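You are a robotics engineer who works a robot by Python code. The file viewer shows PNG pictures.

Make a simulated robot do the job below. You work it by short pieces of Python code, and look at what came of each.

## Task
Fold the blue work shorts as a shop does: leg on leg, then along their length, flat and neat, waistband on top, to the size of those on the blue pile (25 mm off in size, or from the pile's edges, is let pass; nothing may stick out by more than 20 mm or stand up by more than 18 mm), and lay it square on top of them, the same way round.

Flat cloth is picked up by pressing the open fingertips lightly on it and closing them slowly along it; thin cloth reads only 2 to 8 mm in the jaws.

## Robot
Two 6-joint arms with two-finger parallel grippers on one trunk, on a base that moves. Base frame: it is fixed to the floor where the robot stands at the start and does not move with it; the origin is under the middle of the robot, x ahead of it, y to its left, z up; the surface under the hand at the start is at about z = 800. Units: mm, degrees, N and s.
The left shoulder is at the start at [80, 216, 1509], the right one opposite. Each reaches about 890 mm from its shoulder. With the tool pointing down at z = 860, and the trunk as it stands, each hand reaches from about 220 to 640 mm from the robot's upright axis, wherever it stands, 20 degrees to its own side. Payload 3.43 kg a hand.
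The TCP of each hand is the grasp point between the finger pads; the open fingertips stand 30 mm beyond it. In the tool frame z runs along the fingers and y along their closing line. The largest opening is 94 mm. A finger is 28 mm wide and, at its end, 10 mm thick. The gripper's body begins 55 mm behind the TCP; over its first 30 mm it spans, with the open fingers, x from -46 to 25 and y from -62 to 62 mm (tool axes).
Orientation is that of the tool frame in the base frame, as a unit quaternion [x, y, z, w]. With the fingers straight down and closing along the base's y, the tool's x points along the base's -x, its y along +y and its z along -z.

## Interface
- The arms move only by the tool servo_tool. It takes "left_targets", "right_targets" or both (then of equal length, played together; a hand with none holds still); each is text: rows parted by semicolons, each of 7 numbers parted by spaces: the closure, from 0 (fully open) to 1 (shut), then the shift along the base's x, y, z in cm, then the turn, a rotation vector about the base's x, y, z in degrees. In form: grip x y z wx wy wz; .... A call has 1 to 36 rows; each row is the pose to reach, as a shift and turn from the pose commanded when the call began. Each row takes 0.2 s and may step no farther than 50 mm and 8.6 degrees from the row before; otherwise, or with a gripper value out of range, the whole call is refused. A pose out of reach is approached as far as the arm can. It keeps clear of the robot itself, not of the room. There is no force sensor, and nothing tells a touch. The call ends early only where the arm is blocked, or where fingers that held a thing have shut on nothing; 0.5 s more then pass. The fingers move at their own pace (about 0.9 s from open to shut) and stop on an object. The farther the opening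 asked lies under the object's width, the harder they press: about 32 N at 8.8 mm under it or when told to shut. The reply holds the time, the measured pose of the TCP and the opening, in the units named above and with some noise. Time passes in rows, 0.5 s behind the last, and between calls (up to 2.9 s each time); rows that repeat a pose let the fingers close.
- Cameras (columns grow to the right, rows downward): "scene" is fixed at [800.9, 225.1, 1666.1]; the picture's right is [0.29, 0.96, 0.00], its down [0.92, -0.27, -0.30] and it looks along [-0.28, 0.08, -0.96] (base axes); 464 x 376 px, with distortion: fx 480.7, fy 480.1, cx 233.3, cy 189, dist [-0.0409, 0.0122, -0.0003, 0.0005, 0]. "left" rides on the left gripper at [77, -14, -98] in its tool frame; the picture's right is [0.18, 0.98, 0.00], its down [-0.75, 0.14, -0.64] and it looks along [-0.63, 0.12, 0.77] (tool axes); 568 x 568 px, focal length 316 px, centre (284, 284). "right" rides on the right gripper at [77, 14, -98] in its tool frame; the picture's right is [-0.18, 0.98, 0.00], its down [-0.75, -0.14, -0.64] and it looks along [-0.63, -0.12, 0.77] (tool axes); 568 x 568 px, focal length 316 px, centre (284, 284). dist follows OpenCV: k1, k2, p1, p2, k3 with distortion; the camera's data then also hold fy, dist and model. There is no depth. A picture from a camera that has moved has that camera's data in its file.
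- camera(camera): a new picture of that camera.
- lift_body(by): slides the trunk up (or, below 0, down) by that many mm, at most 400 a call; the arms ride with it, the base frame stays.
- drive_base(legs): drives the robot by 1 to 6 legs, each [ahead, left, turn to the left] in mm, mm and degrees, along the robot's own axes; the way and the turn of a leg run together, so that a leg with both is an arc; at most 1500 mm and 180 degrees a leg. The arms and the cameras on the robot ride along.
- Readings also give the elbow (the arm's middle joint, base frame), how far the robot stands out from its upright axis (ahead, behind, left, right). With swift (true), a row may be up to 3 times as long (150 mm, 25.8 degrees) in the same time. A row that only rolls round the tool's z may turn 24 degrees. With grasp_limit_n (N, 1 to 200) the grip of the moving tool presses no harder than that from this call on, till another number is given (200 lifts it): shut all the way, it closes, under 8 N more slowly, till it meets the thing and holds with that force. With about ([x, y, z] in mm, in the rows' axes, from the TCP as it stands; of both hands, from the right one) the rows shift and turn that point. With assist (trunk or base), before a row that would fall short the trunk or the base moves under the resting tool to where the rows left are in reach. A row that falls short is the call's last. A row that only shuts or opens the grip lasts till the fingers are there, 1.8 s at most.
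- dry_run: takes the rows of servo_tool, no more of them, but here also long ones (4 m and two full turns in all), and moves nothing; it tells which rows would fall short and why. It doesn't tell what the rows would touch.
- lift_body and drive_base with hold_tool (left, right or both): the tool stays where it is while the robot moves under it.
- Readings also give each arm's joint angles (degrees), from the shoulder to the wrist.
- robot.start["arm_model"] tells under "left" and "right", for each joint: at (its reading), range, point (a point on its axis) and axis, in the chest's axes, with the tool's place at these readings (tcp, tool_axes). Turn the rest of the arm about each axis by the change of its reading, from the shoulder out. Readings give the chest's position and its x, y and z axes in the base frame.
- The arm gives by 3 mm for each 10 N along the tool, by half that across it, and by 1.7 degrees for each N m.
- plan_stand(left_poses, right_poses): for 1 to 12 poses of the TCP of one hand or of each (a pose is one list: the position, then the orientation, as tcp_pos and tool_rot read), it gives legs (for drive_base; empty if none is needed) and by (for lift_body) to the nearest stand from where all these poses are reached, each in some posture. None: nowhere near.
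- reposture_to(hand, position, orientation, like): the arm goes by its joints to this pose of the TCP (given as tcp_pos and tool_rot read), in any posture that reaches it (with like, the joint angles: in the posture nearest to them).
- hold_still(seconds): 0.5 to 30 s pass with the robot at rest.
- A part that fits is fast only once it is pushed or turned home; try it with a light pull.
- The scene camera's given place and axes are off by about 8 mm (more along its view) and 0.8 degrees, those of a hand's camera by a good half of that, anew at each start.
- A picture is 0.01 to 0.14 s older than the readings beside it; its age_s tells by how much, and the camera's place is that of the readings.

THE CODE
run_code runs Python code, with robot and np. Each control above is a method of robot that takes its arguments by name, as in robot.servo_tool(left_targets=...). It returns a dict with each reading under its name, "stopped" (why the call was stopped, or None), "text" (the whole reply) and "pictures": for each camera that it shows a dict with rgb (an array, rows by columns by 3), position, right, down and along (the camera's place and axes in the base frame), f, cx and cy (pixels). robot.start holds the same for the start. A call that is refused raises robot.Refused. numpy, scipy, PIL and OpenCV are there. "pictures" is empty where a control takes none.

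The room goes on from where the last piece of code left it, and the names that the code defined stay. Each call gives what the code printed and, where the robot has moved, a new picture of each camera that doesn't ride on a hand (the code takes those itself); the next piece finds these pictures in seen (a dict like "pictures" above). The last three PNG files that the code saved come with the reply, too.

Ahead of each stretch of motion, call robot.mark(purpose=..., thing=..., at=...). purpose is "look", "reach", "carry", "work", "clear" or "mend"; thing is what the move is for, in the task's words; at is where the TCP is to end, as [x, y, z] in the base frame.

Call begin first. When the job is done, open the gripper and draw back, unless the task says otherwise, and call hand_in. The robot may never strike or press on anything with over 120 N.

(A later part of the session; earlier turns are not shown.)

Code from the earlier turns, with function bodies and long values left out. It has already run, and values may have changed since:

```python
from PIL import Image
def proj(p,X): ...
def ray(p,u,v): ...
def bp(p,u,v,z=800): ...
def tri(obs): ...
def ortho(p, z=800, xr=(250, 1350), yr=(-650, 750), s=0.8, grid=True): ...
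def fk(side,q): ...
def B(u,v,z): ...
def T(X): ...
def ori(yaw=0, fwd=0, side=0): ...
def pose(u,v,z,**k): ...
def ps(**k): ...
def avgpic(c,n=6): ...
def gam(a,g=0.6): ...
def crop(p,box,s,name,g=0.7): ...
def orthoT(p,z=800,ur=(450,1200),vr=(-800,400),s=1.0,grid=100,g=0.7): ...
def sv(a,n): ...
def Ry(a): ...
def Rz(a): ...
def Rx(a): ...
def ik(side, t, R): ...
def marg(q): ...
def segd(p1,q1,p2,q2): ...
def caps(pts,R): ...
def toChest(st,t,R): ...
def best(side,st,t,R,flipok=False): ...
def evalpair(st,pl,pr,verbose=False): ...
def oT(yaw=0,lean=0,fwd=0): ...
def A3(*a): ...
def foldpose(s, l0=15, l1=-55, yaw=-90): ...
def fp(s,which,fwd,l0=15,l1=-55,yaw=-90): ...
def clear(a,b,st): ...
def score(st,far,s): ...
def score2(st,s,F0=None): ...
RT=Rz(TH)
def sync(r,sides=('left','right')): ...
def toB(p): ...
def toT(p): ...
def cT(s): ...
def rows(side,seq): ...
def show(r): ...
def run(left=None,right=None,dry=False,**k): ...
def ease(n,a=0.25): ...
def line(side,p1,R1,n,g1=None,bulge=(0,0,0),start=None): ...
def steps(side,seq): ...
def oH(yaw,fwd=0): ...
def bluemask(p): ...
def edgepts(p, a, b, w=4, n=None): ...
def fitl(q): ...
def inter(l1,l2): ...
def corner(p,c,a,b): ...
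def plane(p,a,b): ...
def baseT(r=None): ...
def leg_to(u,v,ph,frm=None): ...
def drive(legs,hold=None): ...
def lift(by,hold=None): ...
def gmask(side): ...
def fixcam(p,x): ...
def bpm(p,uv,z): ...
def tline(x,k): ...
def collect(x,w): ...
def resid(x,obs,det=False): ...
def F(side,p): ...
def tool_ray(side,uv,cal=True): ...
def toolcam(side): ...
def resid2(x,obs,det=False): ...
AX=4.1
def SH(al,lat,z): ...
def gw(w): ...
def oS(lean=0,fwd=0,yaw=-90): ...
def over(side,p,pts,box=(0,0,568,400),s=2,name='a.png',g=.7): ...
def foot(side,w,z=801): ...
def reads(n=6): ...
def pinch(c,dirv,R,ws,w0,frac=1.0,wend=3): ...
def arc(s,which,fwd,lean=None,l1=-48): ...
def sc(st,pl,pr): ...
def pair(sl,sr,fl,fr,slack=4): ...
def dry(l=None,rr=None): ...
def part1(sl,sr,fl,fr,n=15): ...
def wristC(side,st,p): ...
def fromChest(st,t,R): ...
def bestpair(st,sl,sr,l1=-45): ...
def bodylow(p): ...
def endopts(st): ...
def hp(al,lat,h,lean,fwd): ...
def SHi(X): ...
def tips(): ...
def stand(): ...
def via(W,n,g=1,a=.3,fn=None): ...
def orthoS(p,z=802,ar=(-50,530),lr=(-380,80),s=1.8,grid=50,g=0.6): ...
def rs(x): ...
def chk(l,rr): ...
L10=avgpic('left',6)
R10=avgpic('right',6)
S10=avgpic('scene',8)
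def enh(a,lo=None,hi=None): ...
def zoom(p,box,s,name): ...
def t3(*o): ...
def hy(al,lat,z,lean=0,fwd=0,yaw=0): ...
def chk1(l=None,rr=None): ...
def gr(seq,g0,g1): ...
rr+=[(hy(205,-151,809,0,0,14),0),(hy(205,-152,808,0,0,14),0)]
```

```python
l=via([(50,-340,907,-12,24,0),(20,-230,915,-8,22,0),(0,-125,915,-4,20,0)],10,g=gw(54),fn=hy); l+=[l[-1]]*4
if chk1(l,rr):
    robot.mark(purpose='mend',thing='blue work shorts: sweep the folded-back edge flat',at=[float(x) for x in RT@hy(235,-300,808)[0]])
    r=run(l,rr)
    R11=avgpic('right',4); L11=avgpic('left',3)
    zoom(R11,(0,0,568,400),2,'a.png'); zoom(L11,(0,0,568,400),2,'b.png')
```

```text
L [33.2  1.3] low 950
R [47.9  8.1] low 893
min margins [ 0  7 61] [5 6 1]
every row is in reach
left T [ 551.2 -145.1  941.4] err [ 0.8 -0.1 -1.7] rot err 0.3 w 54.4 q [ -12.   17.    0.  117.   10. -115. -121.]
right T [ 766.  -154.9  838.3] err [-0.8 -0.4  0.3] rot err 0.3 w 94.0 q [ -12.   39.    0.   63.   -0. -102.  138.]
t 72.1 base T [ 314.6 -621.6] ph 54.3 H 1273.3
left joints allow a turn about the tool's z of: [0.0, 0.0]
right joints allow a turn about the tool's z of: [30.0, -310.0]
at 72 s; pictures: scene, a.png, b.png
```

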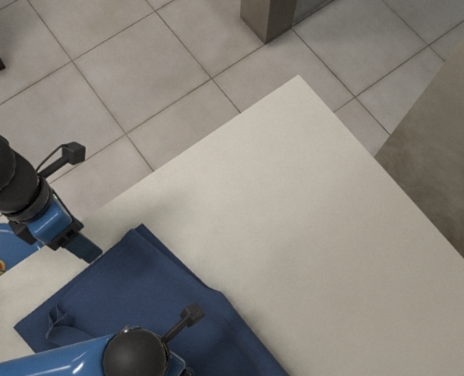

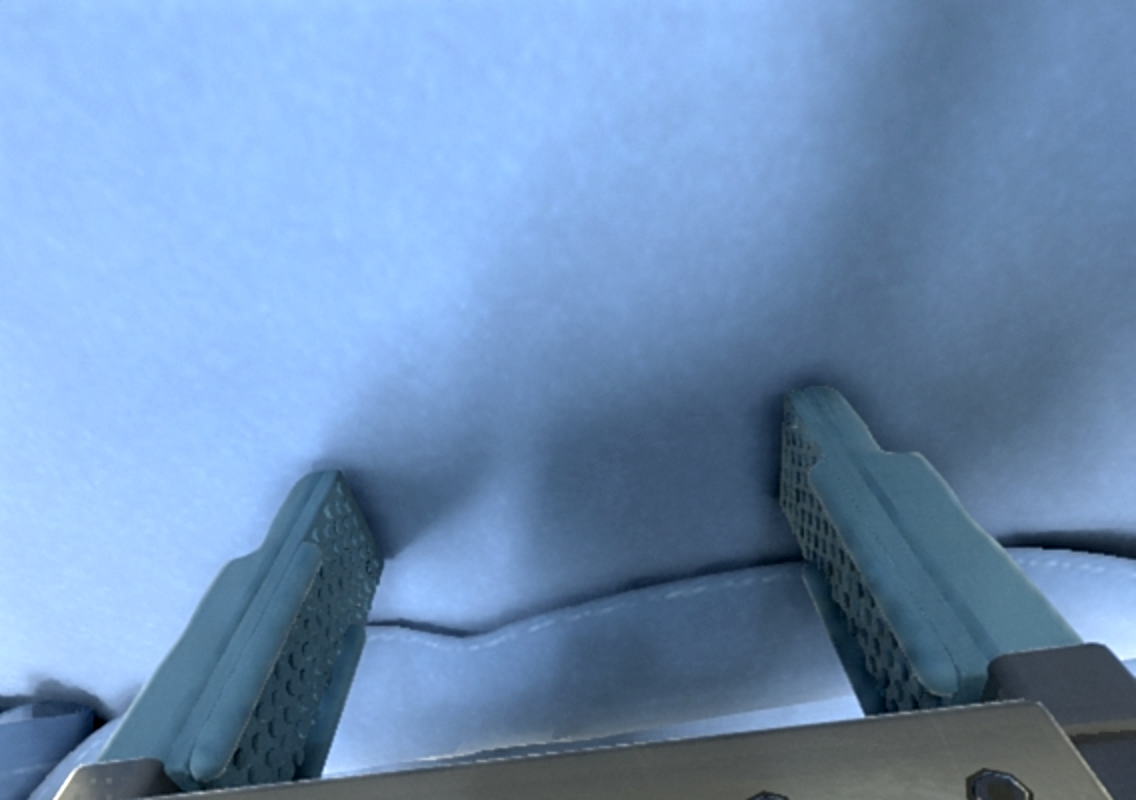

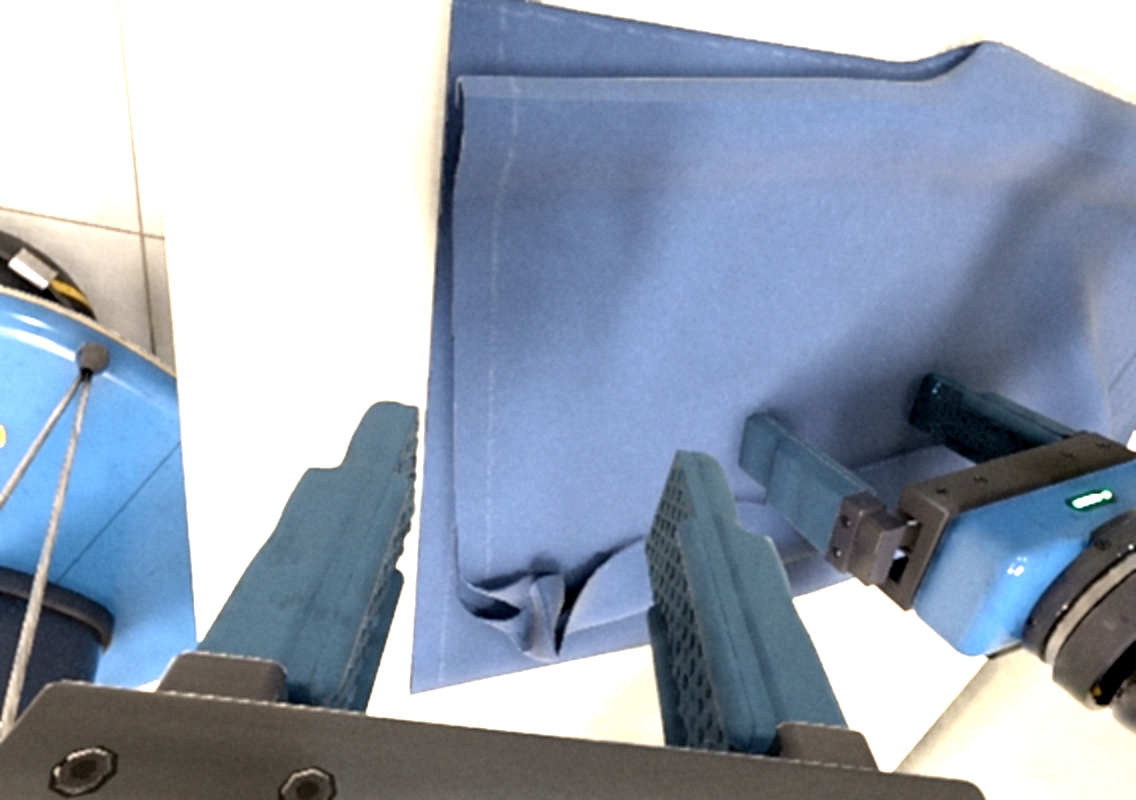

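```python
dv=A3(np.sin(np.radians(14)),-np.cos(np.radians(14)))
def sw(d,z=808.5): return (205+dv[0]*d,-152+dv[1]*d,z,0,0,14)
rr=via([sw(0,808),sw(75)],6,g=0,fn=hy)
if chk1(None,rr):
    r=run(None,rr)
    R11=avgpic('right',4); L11=avgpic('left',3)
    zoom(R11,(0,0,568,400),2,'a.png'); zoom(L11,(0,0,568,400),2,'b.png')
```

```text
R [17.9  0. ] low 893
min margins [ 0  6 79] [0 4 0]
every row is in reach
left T [ 551.2 -145.2  941.4] err [ 0.8 -0.2 -1.7] rot err 0.3 w 54.4 q [ -12.   17.    0.  117.   10. -115. -121.]
right T [ 789.9 -225.9  839.1] err [-0.3 -0.1  0.6] rot err 0.2 w 94.0 q [  -6.   29.    0.   80.    0. -109.  133.]
t 73.5 base T [ 314.6 -621.6] ph 54.3 H 1273.3
right joints allow a turn about the tool's z of: [40.0, -300.0]
at 74 s; pictures: scene, a.png, b.png
```

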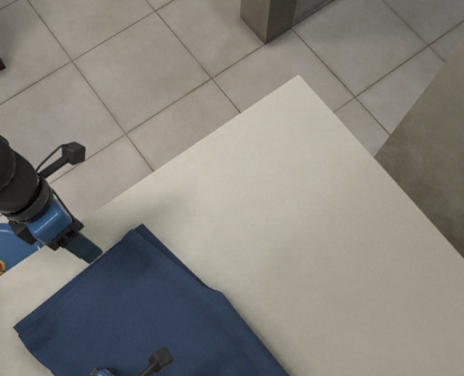

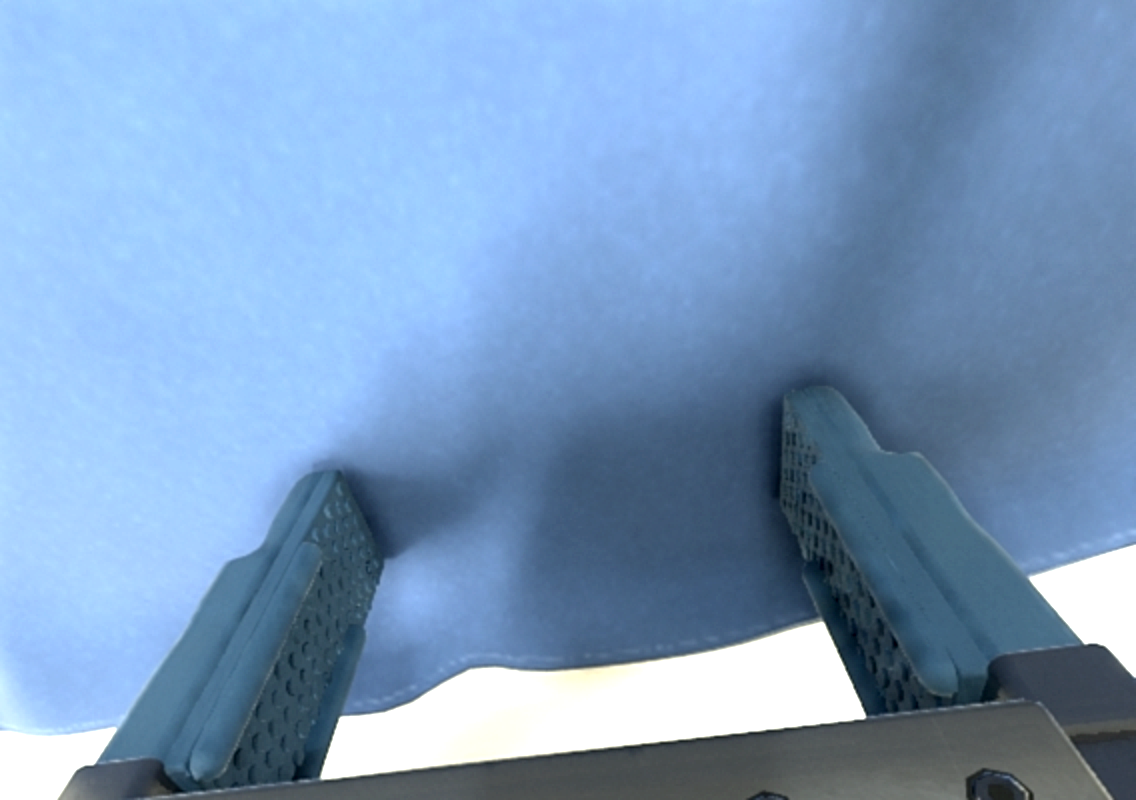

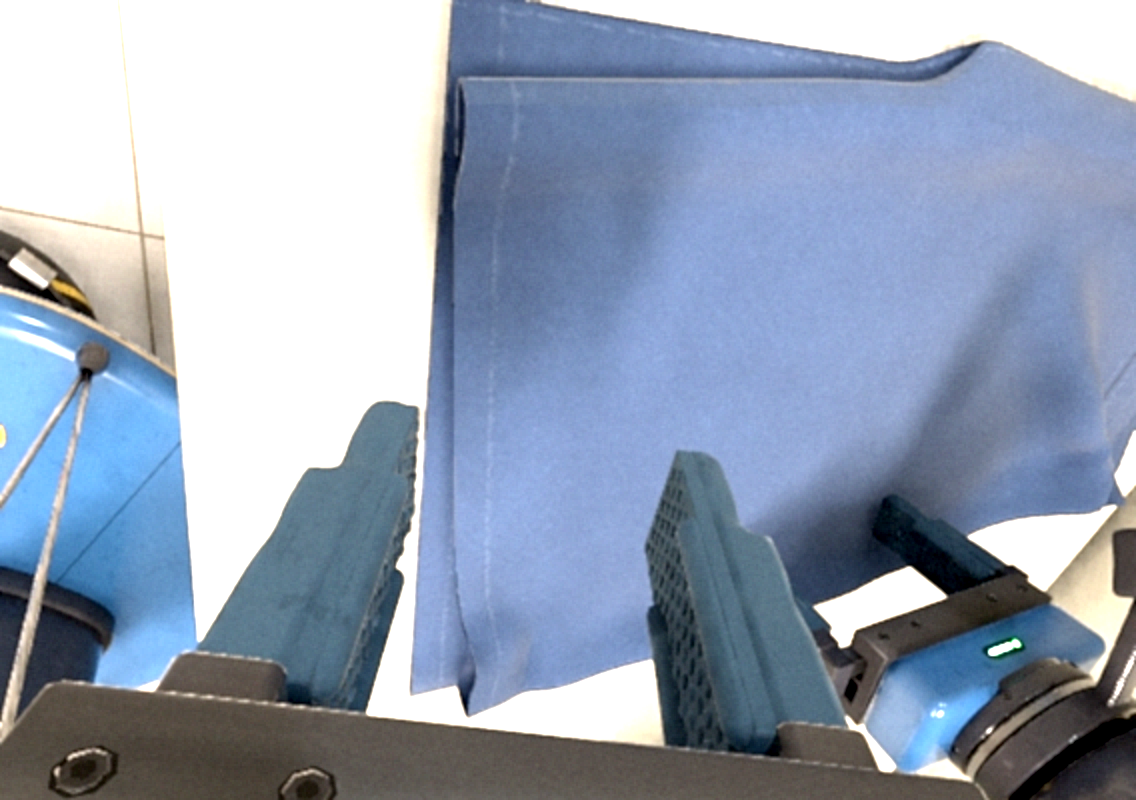

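```python
S11=avgpic('scene',6); L11=avgpic('left',6)
def enhp(p): q=dict(p); q['rgb']=enh(p['rgb']); return q
sv(orthoS(F('scene',enhp(S11)),806,ar=(-40,380),lr=(-370,40),s=2.4,grid=25,g=1),'a.png'); sv(orthoS(F('left',enhp(L11)),806,ar=(-40,520),lr=(-380,40),s=2,grid=25,g=1),'b.png'); zoom(L11,(180,270,330,370),7,'c.png')
```

```text
at 74 s; pictures: a.png, b.png, c.png
```

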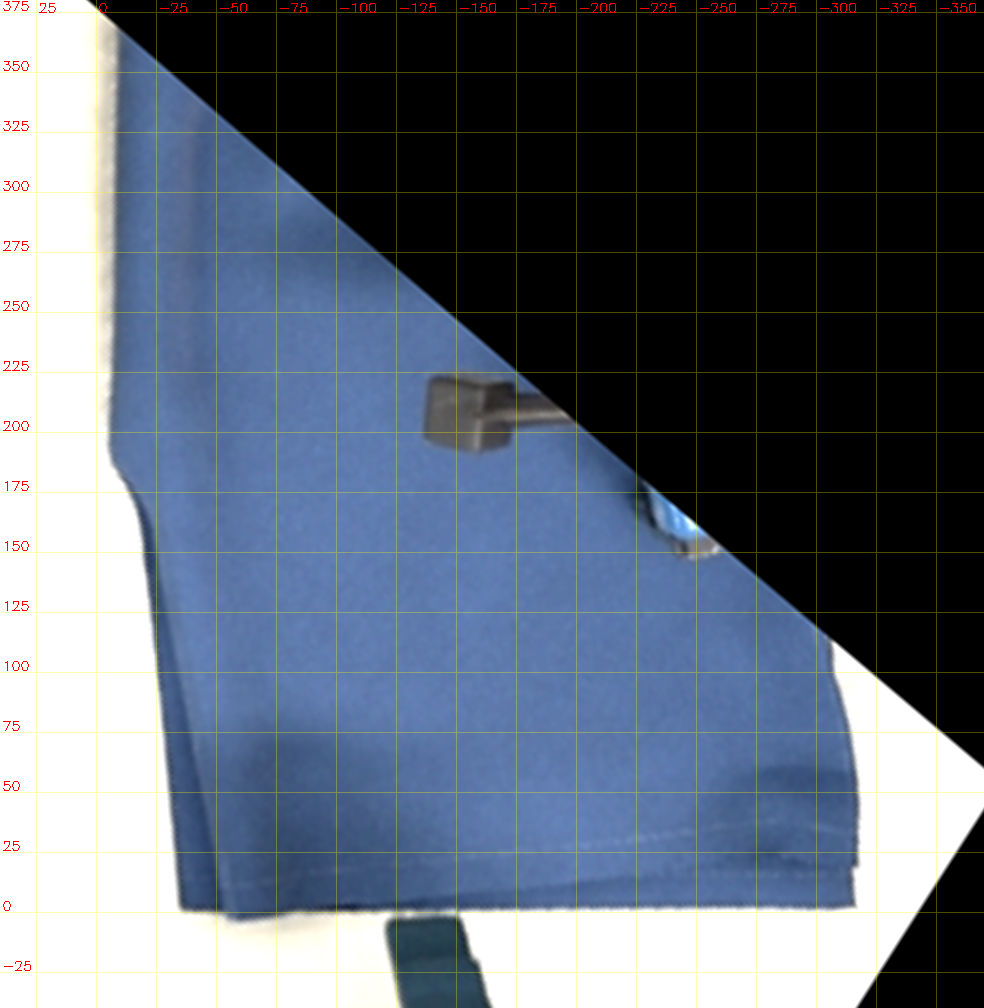

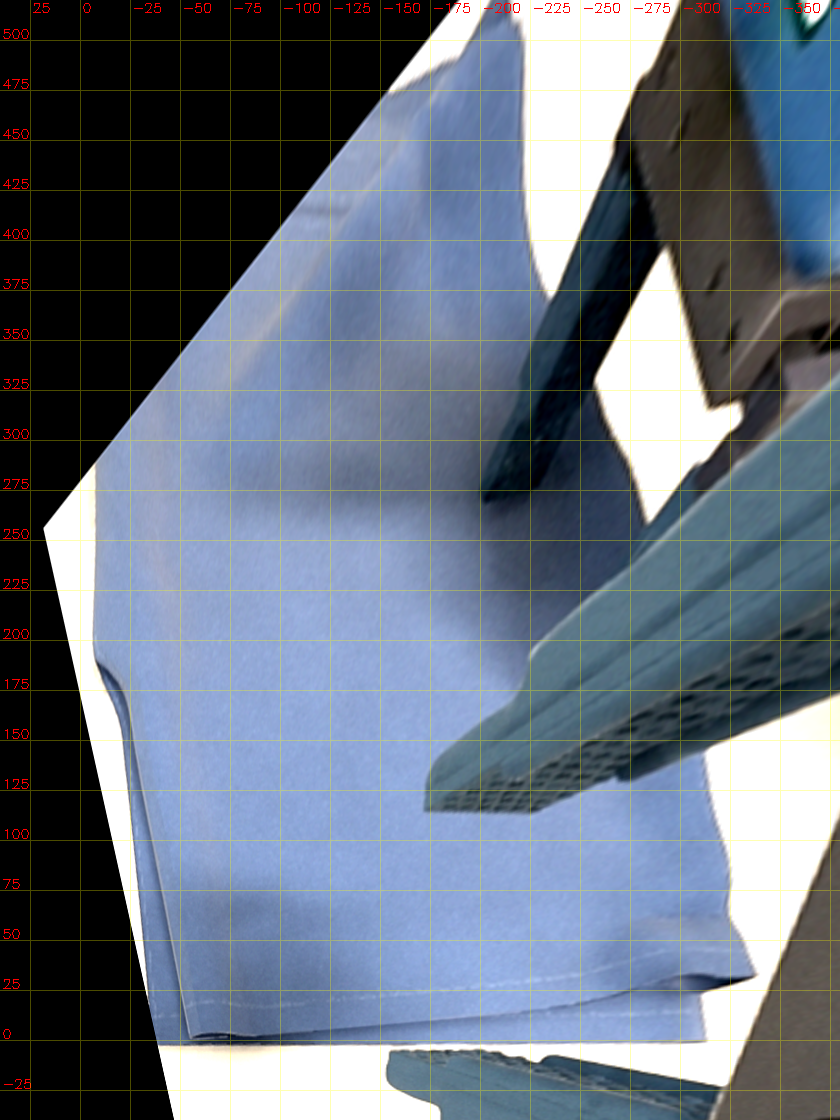

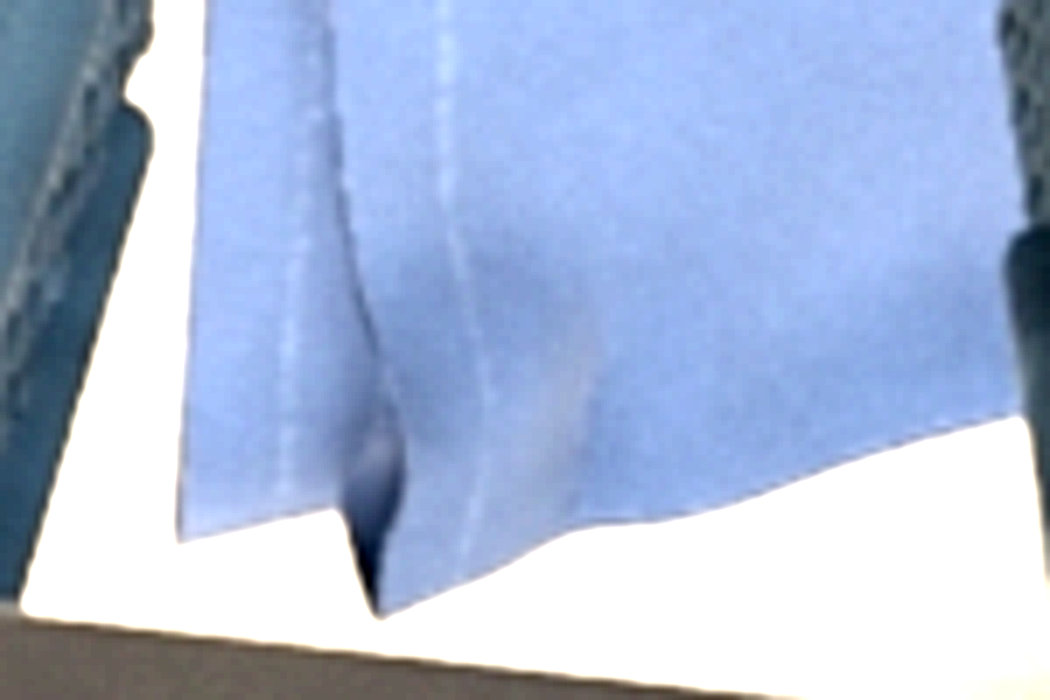

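```python
rr=gr(via([sw(75),(250,-222,845,-8,0,11),(340,-200,880,-22,3,5),(415,-175,885,-32,5,0)],10,fn=hy),0,gw(54))
if chk1(None,rr):
    robot.mark(purpose='mend',thing='blue work shorts: smooth the pucker at the waistband corner',at=[float(x) for x in RT@hy(430,-175,808)[0]])
    r=run(None,rr)
    R12=avgpic('right',5); L12=avgpic('left',5)
    zoom(R12,(0,0,568,400),2,'a.png'); zoom(L12,(368,100,568,350),4,'b.png'); sv(orthoS(F('right',enhp(R12)),812,ar=(250,520),lr=(-300,20),s=3,grid=25,g=1),'c.png')
```

```text
R [43.7  6.8] low 896
min margins [ 0  4 79] [0 2 0]
every row is in reach
left T [ 551.1 -145.2  941.4] err [ 0.7 -0.2 -1.7] rot err 0.3 w 54.4 q [ -12.   17.    0.  117.   10. -115. -121.]
right T [ 976.2 -178.6  910.7] err [-0.7 -0.2  0.4] rot err 0.2 w 54.0 q [ 12.  42.   0.  65.  22. -83. 128.]
t 76.4 base T [ 314.6 -621.6] ph 54.3 H 1273.3
right joints allow a turn about the tool's z of: [40.0, -300.0]
at 76 s; pictures: scene, a.png, b.png, c.png
```

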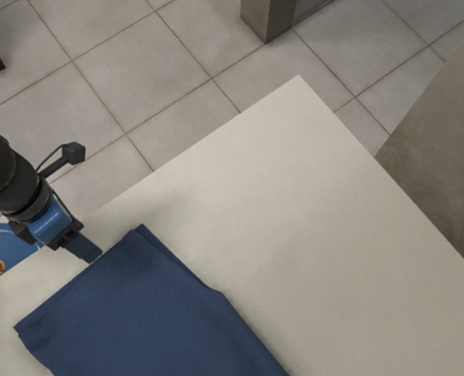

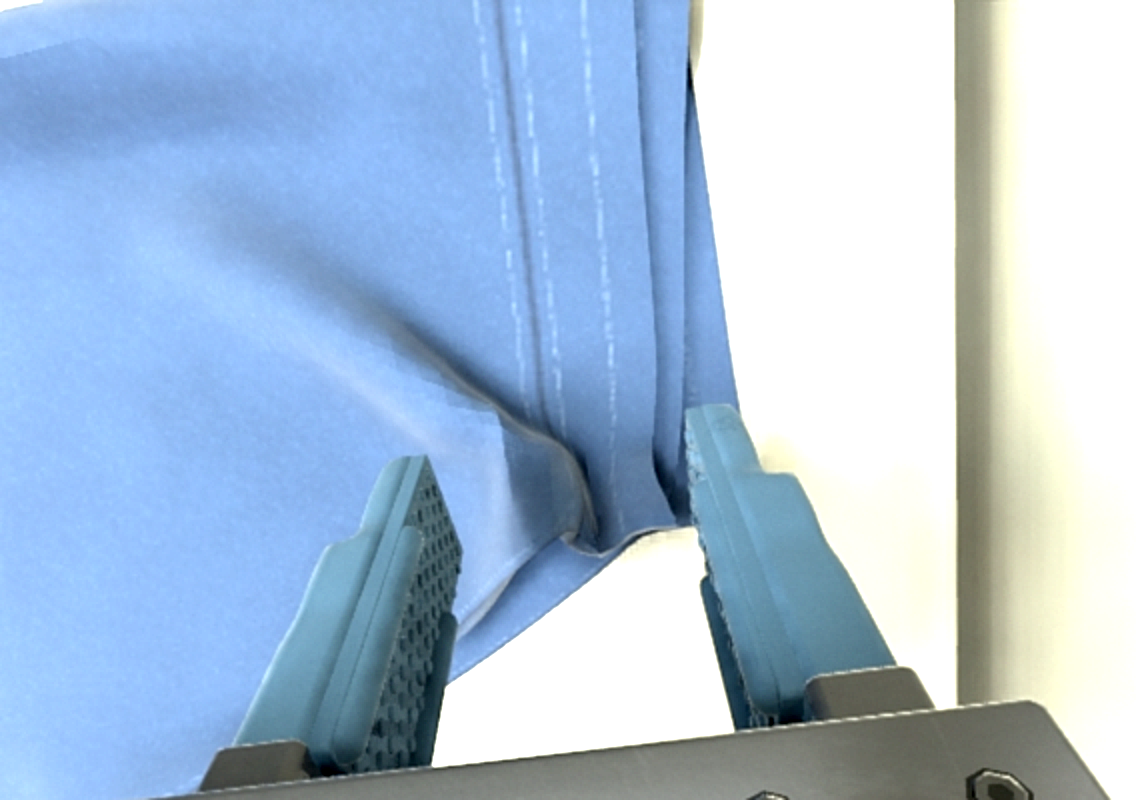

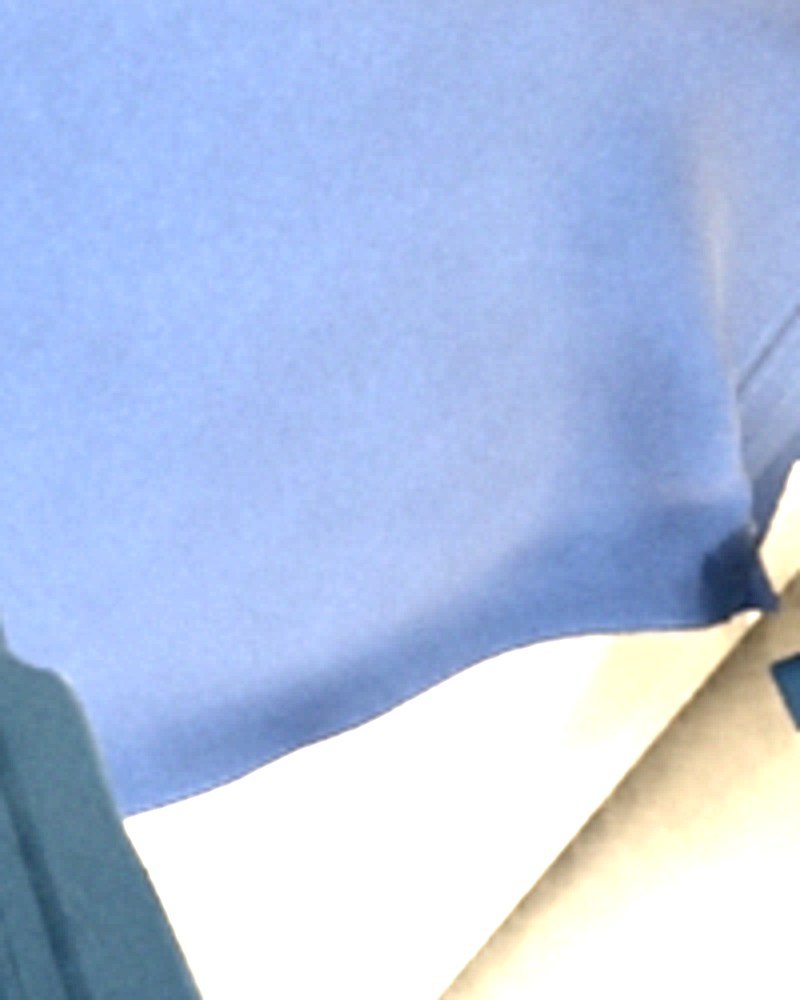

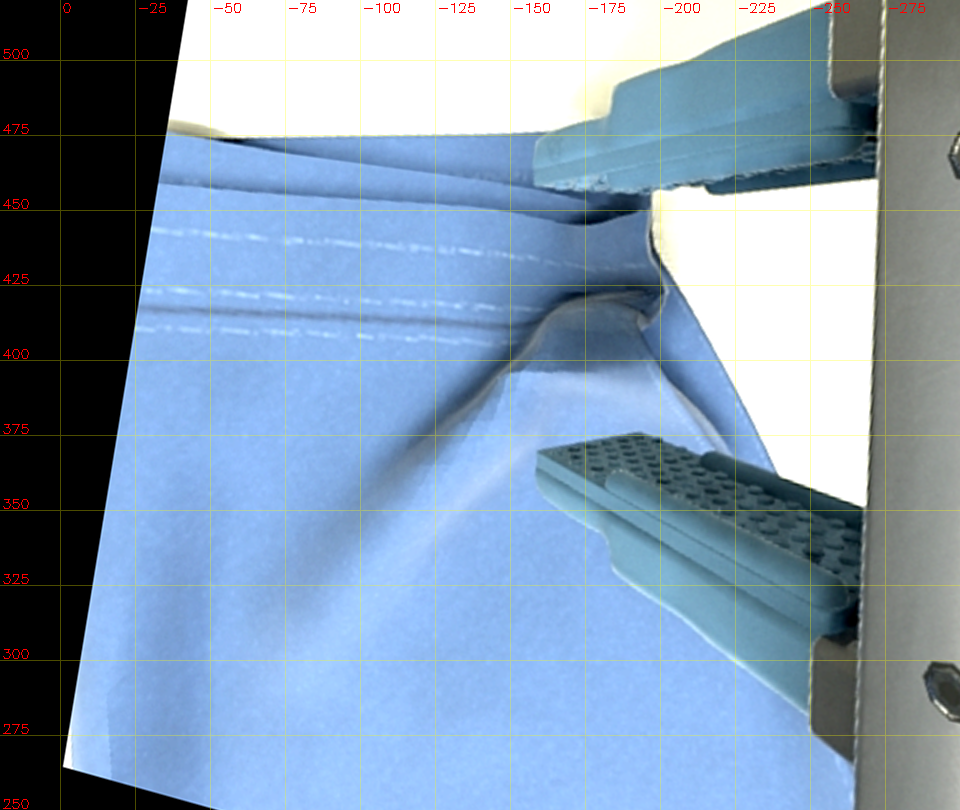

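```python
def hc(al,lat,z,lean,fwd=0,yaw=0):
    # pose by the low outer corner of the fingertip
    R=Rz(np.radians(AX+yaw))@oT(-90,lean,fwd); return (SH(al,lat,z)-30*R[:,2]+13*R[:,0]*(1 if lean<0 else -1),R)
def tipc(side):
    p,R=cT(side); return SHi(p+30*R[:,2]-13*R[:,0])
cl=tipc('left'); cr=tipc('right'); print(cl,cr)
l=gr(via([(*cl,-4,20,0),(25,-245,880,-12,12,0),(42,-303,845,-20,2,0),(42,-304,815,-20,0,0)],10,fn=hc),gw(54),1)
rr=gr(via([(*cr,-32,5,0),(430,-185,865,-28,3,0),(440,-184,845,-25,0,0),(440,-184,817,-24,0,0)],10,fn=hc),gw(54),1)
l=[(p,min(1,g*1.25)) for p,g in l]; rr=[(p,min(1,g*1.25)) for p,g in rr]
l=[(p,1 if g>.86 else g) for p,g in l]; rr=[(p,1 if g>.86 else g) for p,g in rr]
for z in(808,804.5,803.5): l.append((hc(42,-304,z,-20),1)); rr.append((hc(440,-184,z+1.5,-24),1))
if chk1(l,rr):
    robot.mark(purpose='mend',thing='blue work shorts: stretch the top leg\'s outer edge smooth',at=[float(x) for x in RT@rr[-1][0][0]])
    r=run(l,rr)
    R13=avgpic('right',4); L13=avgpic('left',4)
    zoom(R13,(0,0,568,400),2,'a.png'); zoom(L13,(0,0,568,400),2,'b.png')
```

```text
[   0.3 -138.   914.1] [ 415.6 -186.   878.1]
L [46.8  6.1] low 872
R [11.2  2. ] low 869
min margins [ -1 -99   0] [ 4 10 10]
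left hand would fall short: row 5, 6, 7 (row 5: joint 5 at its end (1 is at the shoulder); short by 28.0 mm and 5.0 degrees; another posture of the arm reaches the last pose; with assist the robot looks for a place from which the rows are in reach)
at 76 s; pictures: scene
```

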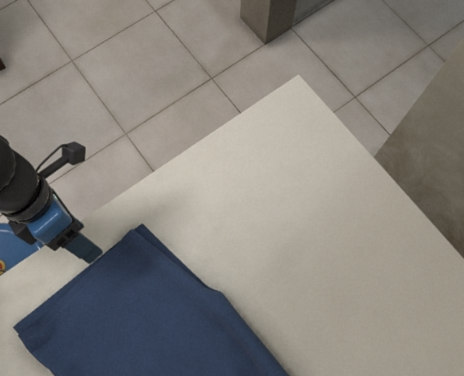

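```python
LL,LR=-24,-36
l=via([(*cl,-4,20,0),(22,-232,880,-15,19,0),(41,-298,845,-22,9,0),(42,-304,815,LL,3,0)],10,fn=hc)
rr=via([(*cr,-32,5,0),(430,-185,865,-34,3,0),(440,-184,845,LR,0,0),(440,-184,817,LR,0,0)],10,fn=hc)
gs=[gw(w) for w in(48,40,30,20,0,0,0,0,0,0)]
l=[(p,g) for (p,_),g in zip(l,gs)]; rr=[(p,g) for (p,_),g in zip(rr,gs)]
for z in(808,805,804): l.append((hc(42,-304,z,LL,3),1)); rr.append((hc(440,-184,z+1,LR),1))
if chk1(l,rr):
    robot.mark(purpose='mend',thing='blue work shorts: stretch the top leg\'s outer edge smooth',at=[float(x) for x in RT@rr[-1][0][0]])
    r=run(l,rr)
    R13=avgpic('right',4); L13=avgpic('left',4)
    zoom(R13,(0,0,568,400),2,'a.png'); zoom(L13,(0,0,568,400),2,'b.png')
```

```text
L [44.5  5.4] low 865
R [11.2  1.7] low 854
min margins [ 0  9 60] [ 0 11  3]
every row is in reach
left T [ 613.4 -318.5  837.5] err [-0.  -0.4  0.9] rot err 0.3 w 0.0 q [ -50.   13.    0.  101.  -25. -109.  -99.]
right T [1003.6 -176.7  838.6] err [-0.5 -0.1  1.7] rot err 0.2 w 0.0 q [ 16.  49.   0.  37.  32. -67. 117.]
t 79.4 base T [ 314.6 -621.6] ph 54.3 H 1273.3
left joints allow a turn about the tool's z of: [70.0, -270.0]
right joints allow a turn about the tool's z of: [50.0, -290.0]
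at 79 s; pictures: scene, a.png, b.png
```

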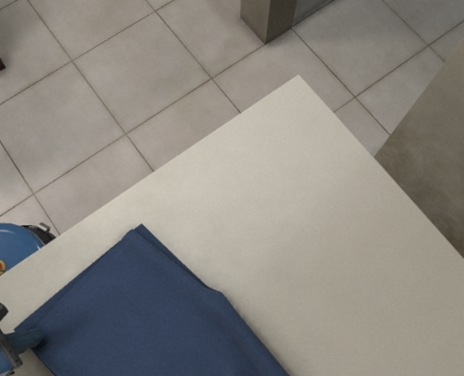

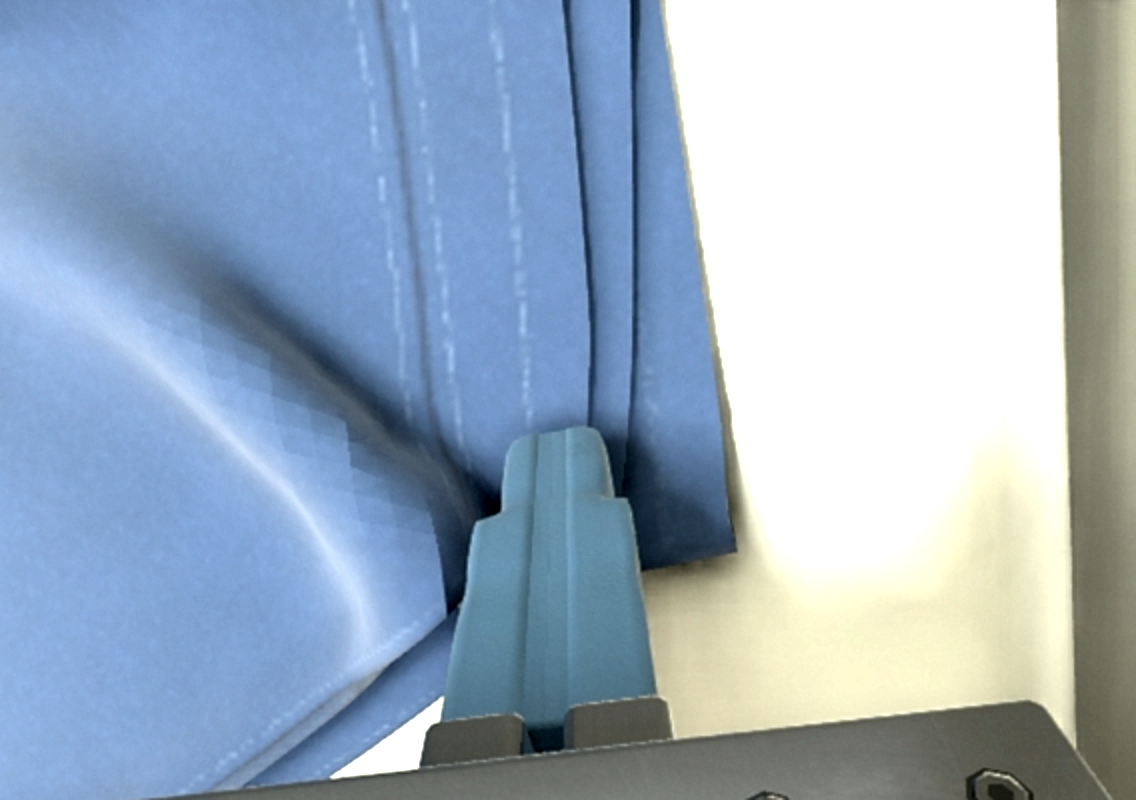

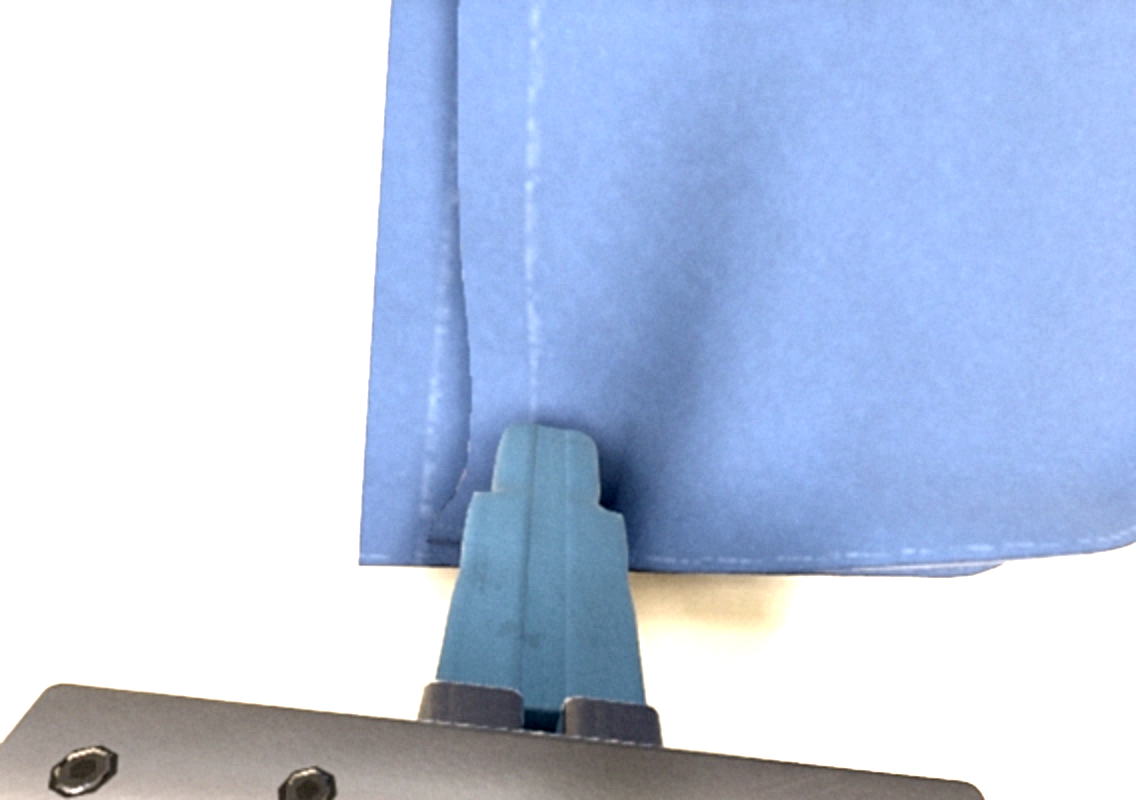

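```python
l=via([(42,-304,803.4,LL,3,0),(24,-304,803.4,LL,3,0)],7,fn=hc); rr=via([(440,-184,805,LR,0,0),(463,-184,805,LR,0,0)],7,fn=hc)
if chk1(l,rr):
    r=run(l,rr)
    R13=avgpic('right',4); L13=avgpic('left',4); S13=avgpic('scene',4)
    zoom(R13,(0,0,568,400),2,'a.png'); zoom(L13,(0,0,568,400),2,'b.png'); sv(orthoS(F('scene',enhp(S13)),806,ar=(-40,380),lr=(-370,40),s=2.4,grid=25,g=1),'c.png')
```

```text
L [3.7 0. ] low 864
R [4.7 0. ] low 854
min margins [  5 -99   0] [0 4 4]
every row is in reach
left T [ 595.3 -319.9  837.2] err [-0.2 -0.4  1.2] rot err 0.3 w 0.0 q [ -50.   10.    0.  104.  -25. -110.  -99.]
right T [1025.1 -176.7  838.2] err [-1.8 -1.7  1.3] rot err 0.1 w 0.0 q [ 17.  62.   0.  10.  36. -56. 107.]
t 81.4 base T [ 314.6 -621.6] ph 54.3 H 1273.4
left joints allow a turn about the tool's z of: [70.0, -270.0]
right joints allow a turn about the tool's z of: [0.0, 0.0]
at 81 s; pictures: scene, a.png, b.png, c.png
```

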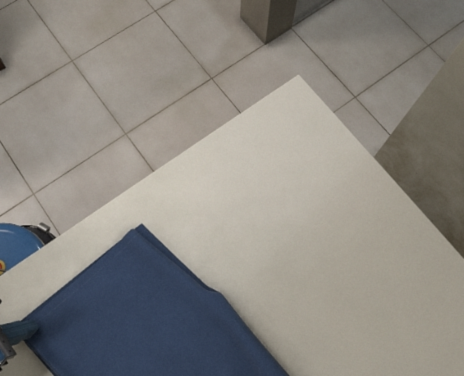

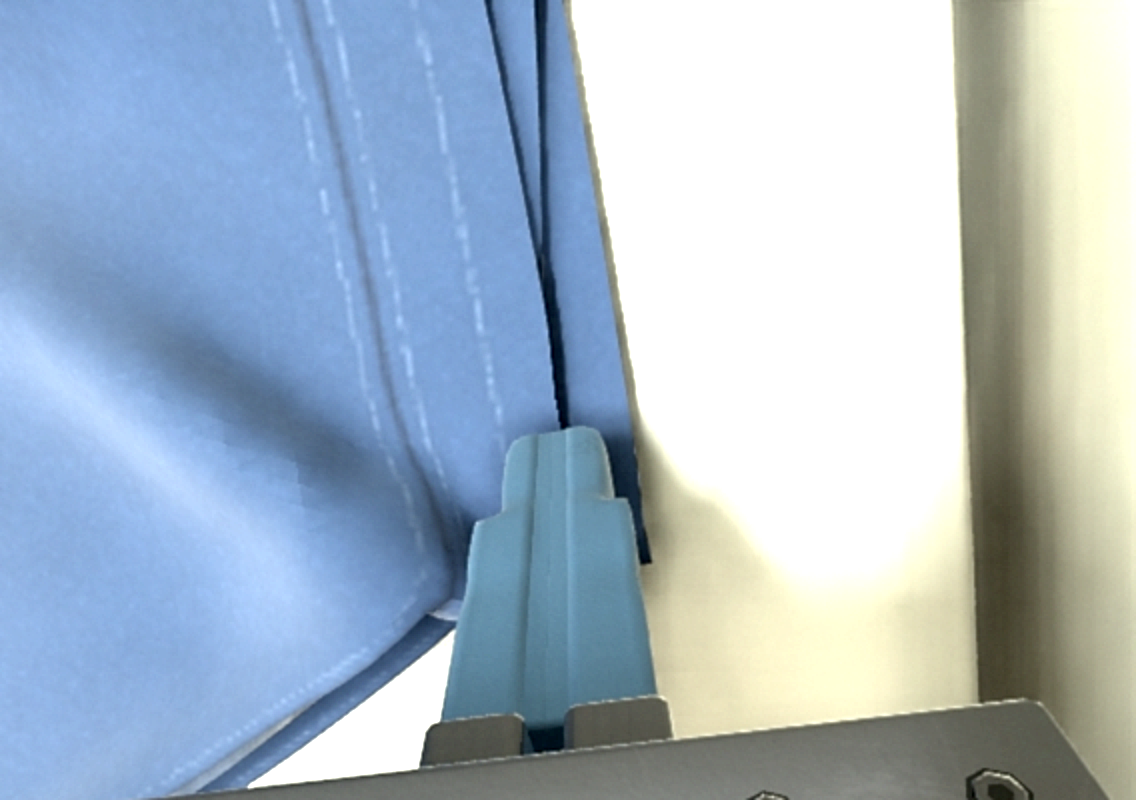

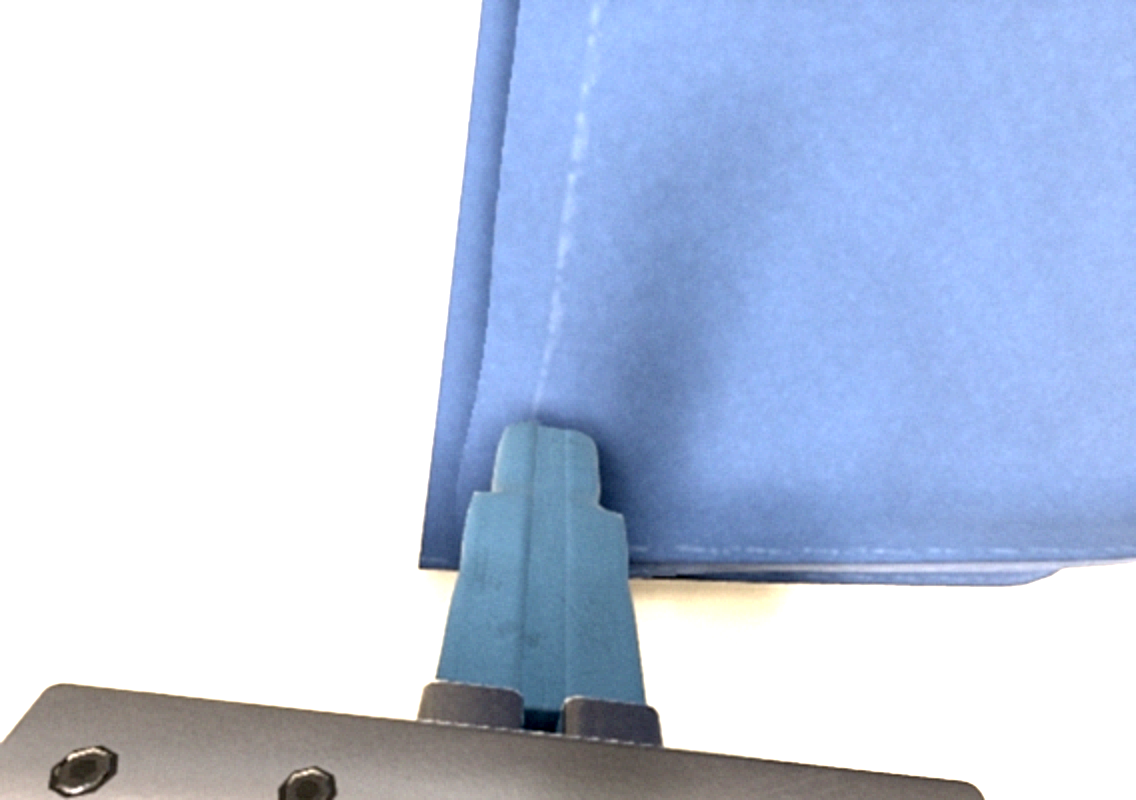

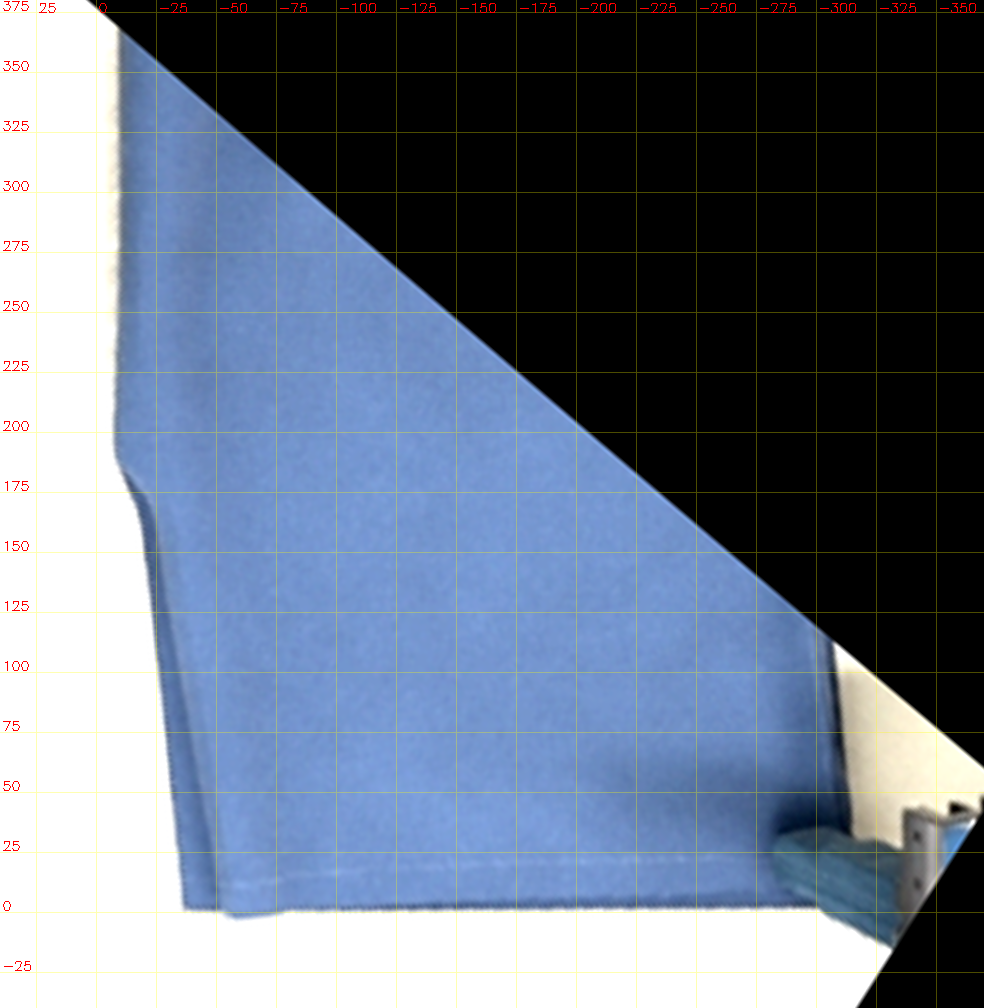

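```python
l=via([(24,-304,803.4,LL,3,0),(17,-304,803.4,LL,3,0)],3,fn=hc); rr=[(hc(462,-184,805,LR),1)]*3
l+=via([(17,-304,803.4,LL,3,0),(18,-302,830,LL,6,0),(25,-275,875,-22,18,0)],7,fn=hc); rr+=via([(462,-184,805,LR,0,0),(458,-188,835,LR,1,0),(435,-205,885,LR,4,0)],7,fn=hc)
for i,w in zip(range(5,10),(14,28,42,56,60)): l[i]=(l[i][0],gw(w)); rr[i]=(rr[i][0],gw(w))
if chk1(l,rr):
    robot.mark(purpose='clear',thing='blue work shorts',at=[float(x) for x in RT@rr[-1][0][0]])
    r=run(l,rr)
    R14=avgpic('right',5); L14=avgpic('left',5); S14=avgpic('scene',5)
    zoom(R14,(0,0,568,400),2,'a.png'); zoom(L14,(0,0,568,400),2,'b.png'); sv(orthoS(F('scene',enhp(S14)),806,ar=(-40,380),lr=(-370,40),s=2.4,grid=25,g=1),'c.png')
```

```text
L [20.9  4.9] low 864
R [23.4  1.2] low 854
min margins [  3 -99   0] [4 0 0]
every row is in reach
left T [ 585.8 -290.7  906.5] err [-0.2 -0.8  0.4] rot err 0.3 w 60.4 q [ -45.    7.    0.  122.  -21. -108. -102.]
right T [ 997.6 -198.6  917. ] err [-0.7 -0.5  0.2] rot err 0.2 w 59.8 q [ 16.  42.   0.  65.  28. -82. 125.]
t 83.8 base T [ 314.6 -621.6] ph 54.3 H 1273.1
left joints allow a turn about the tool's z of: [70.0, -270.0]
right joints allow a turn about the tool's z of: [40.0, -290.0]
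at 84 s; pictures: scene, a.png, b.png, c.png
```

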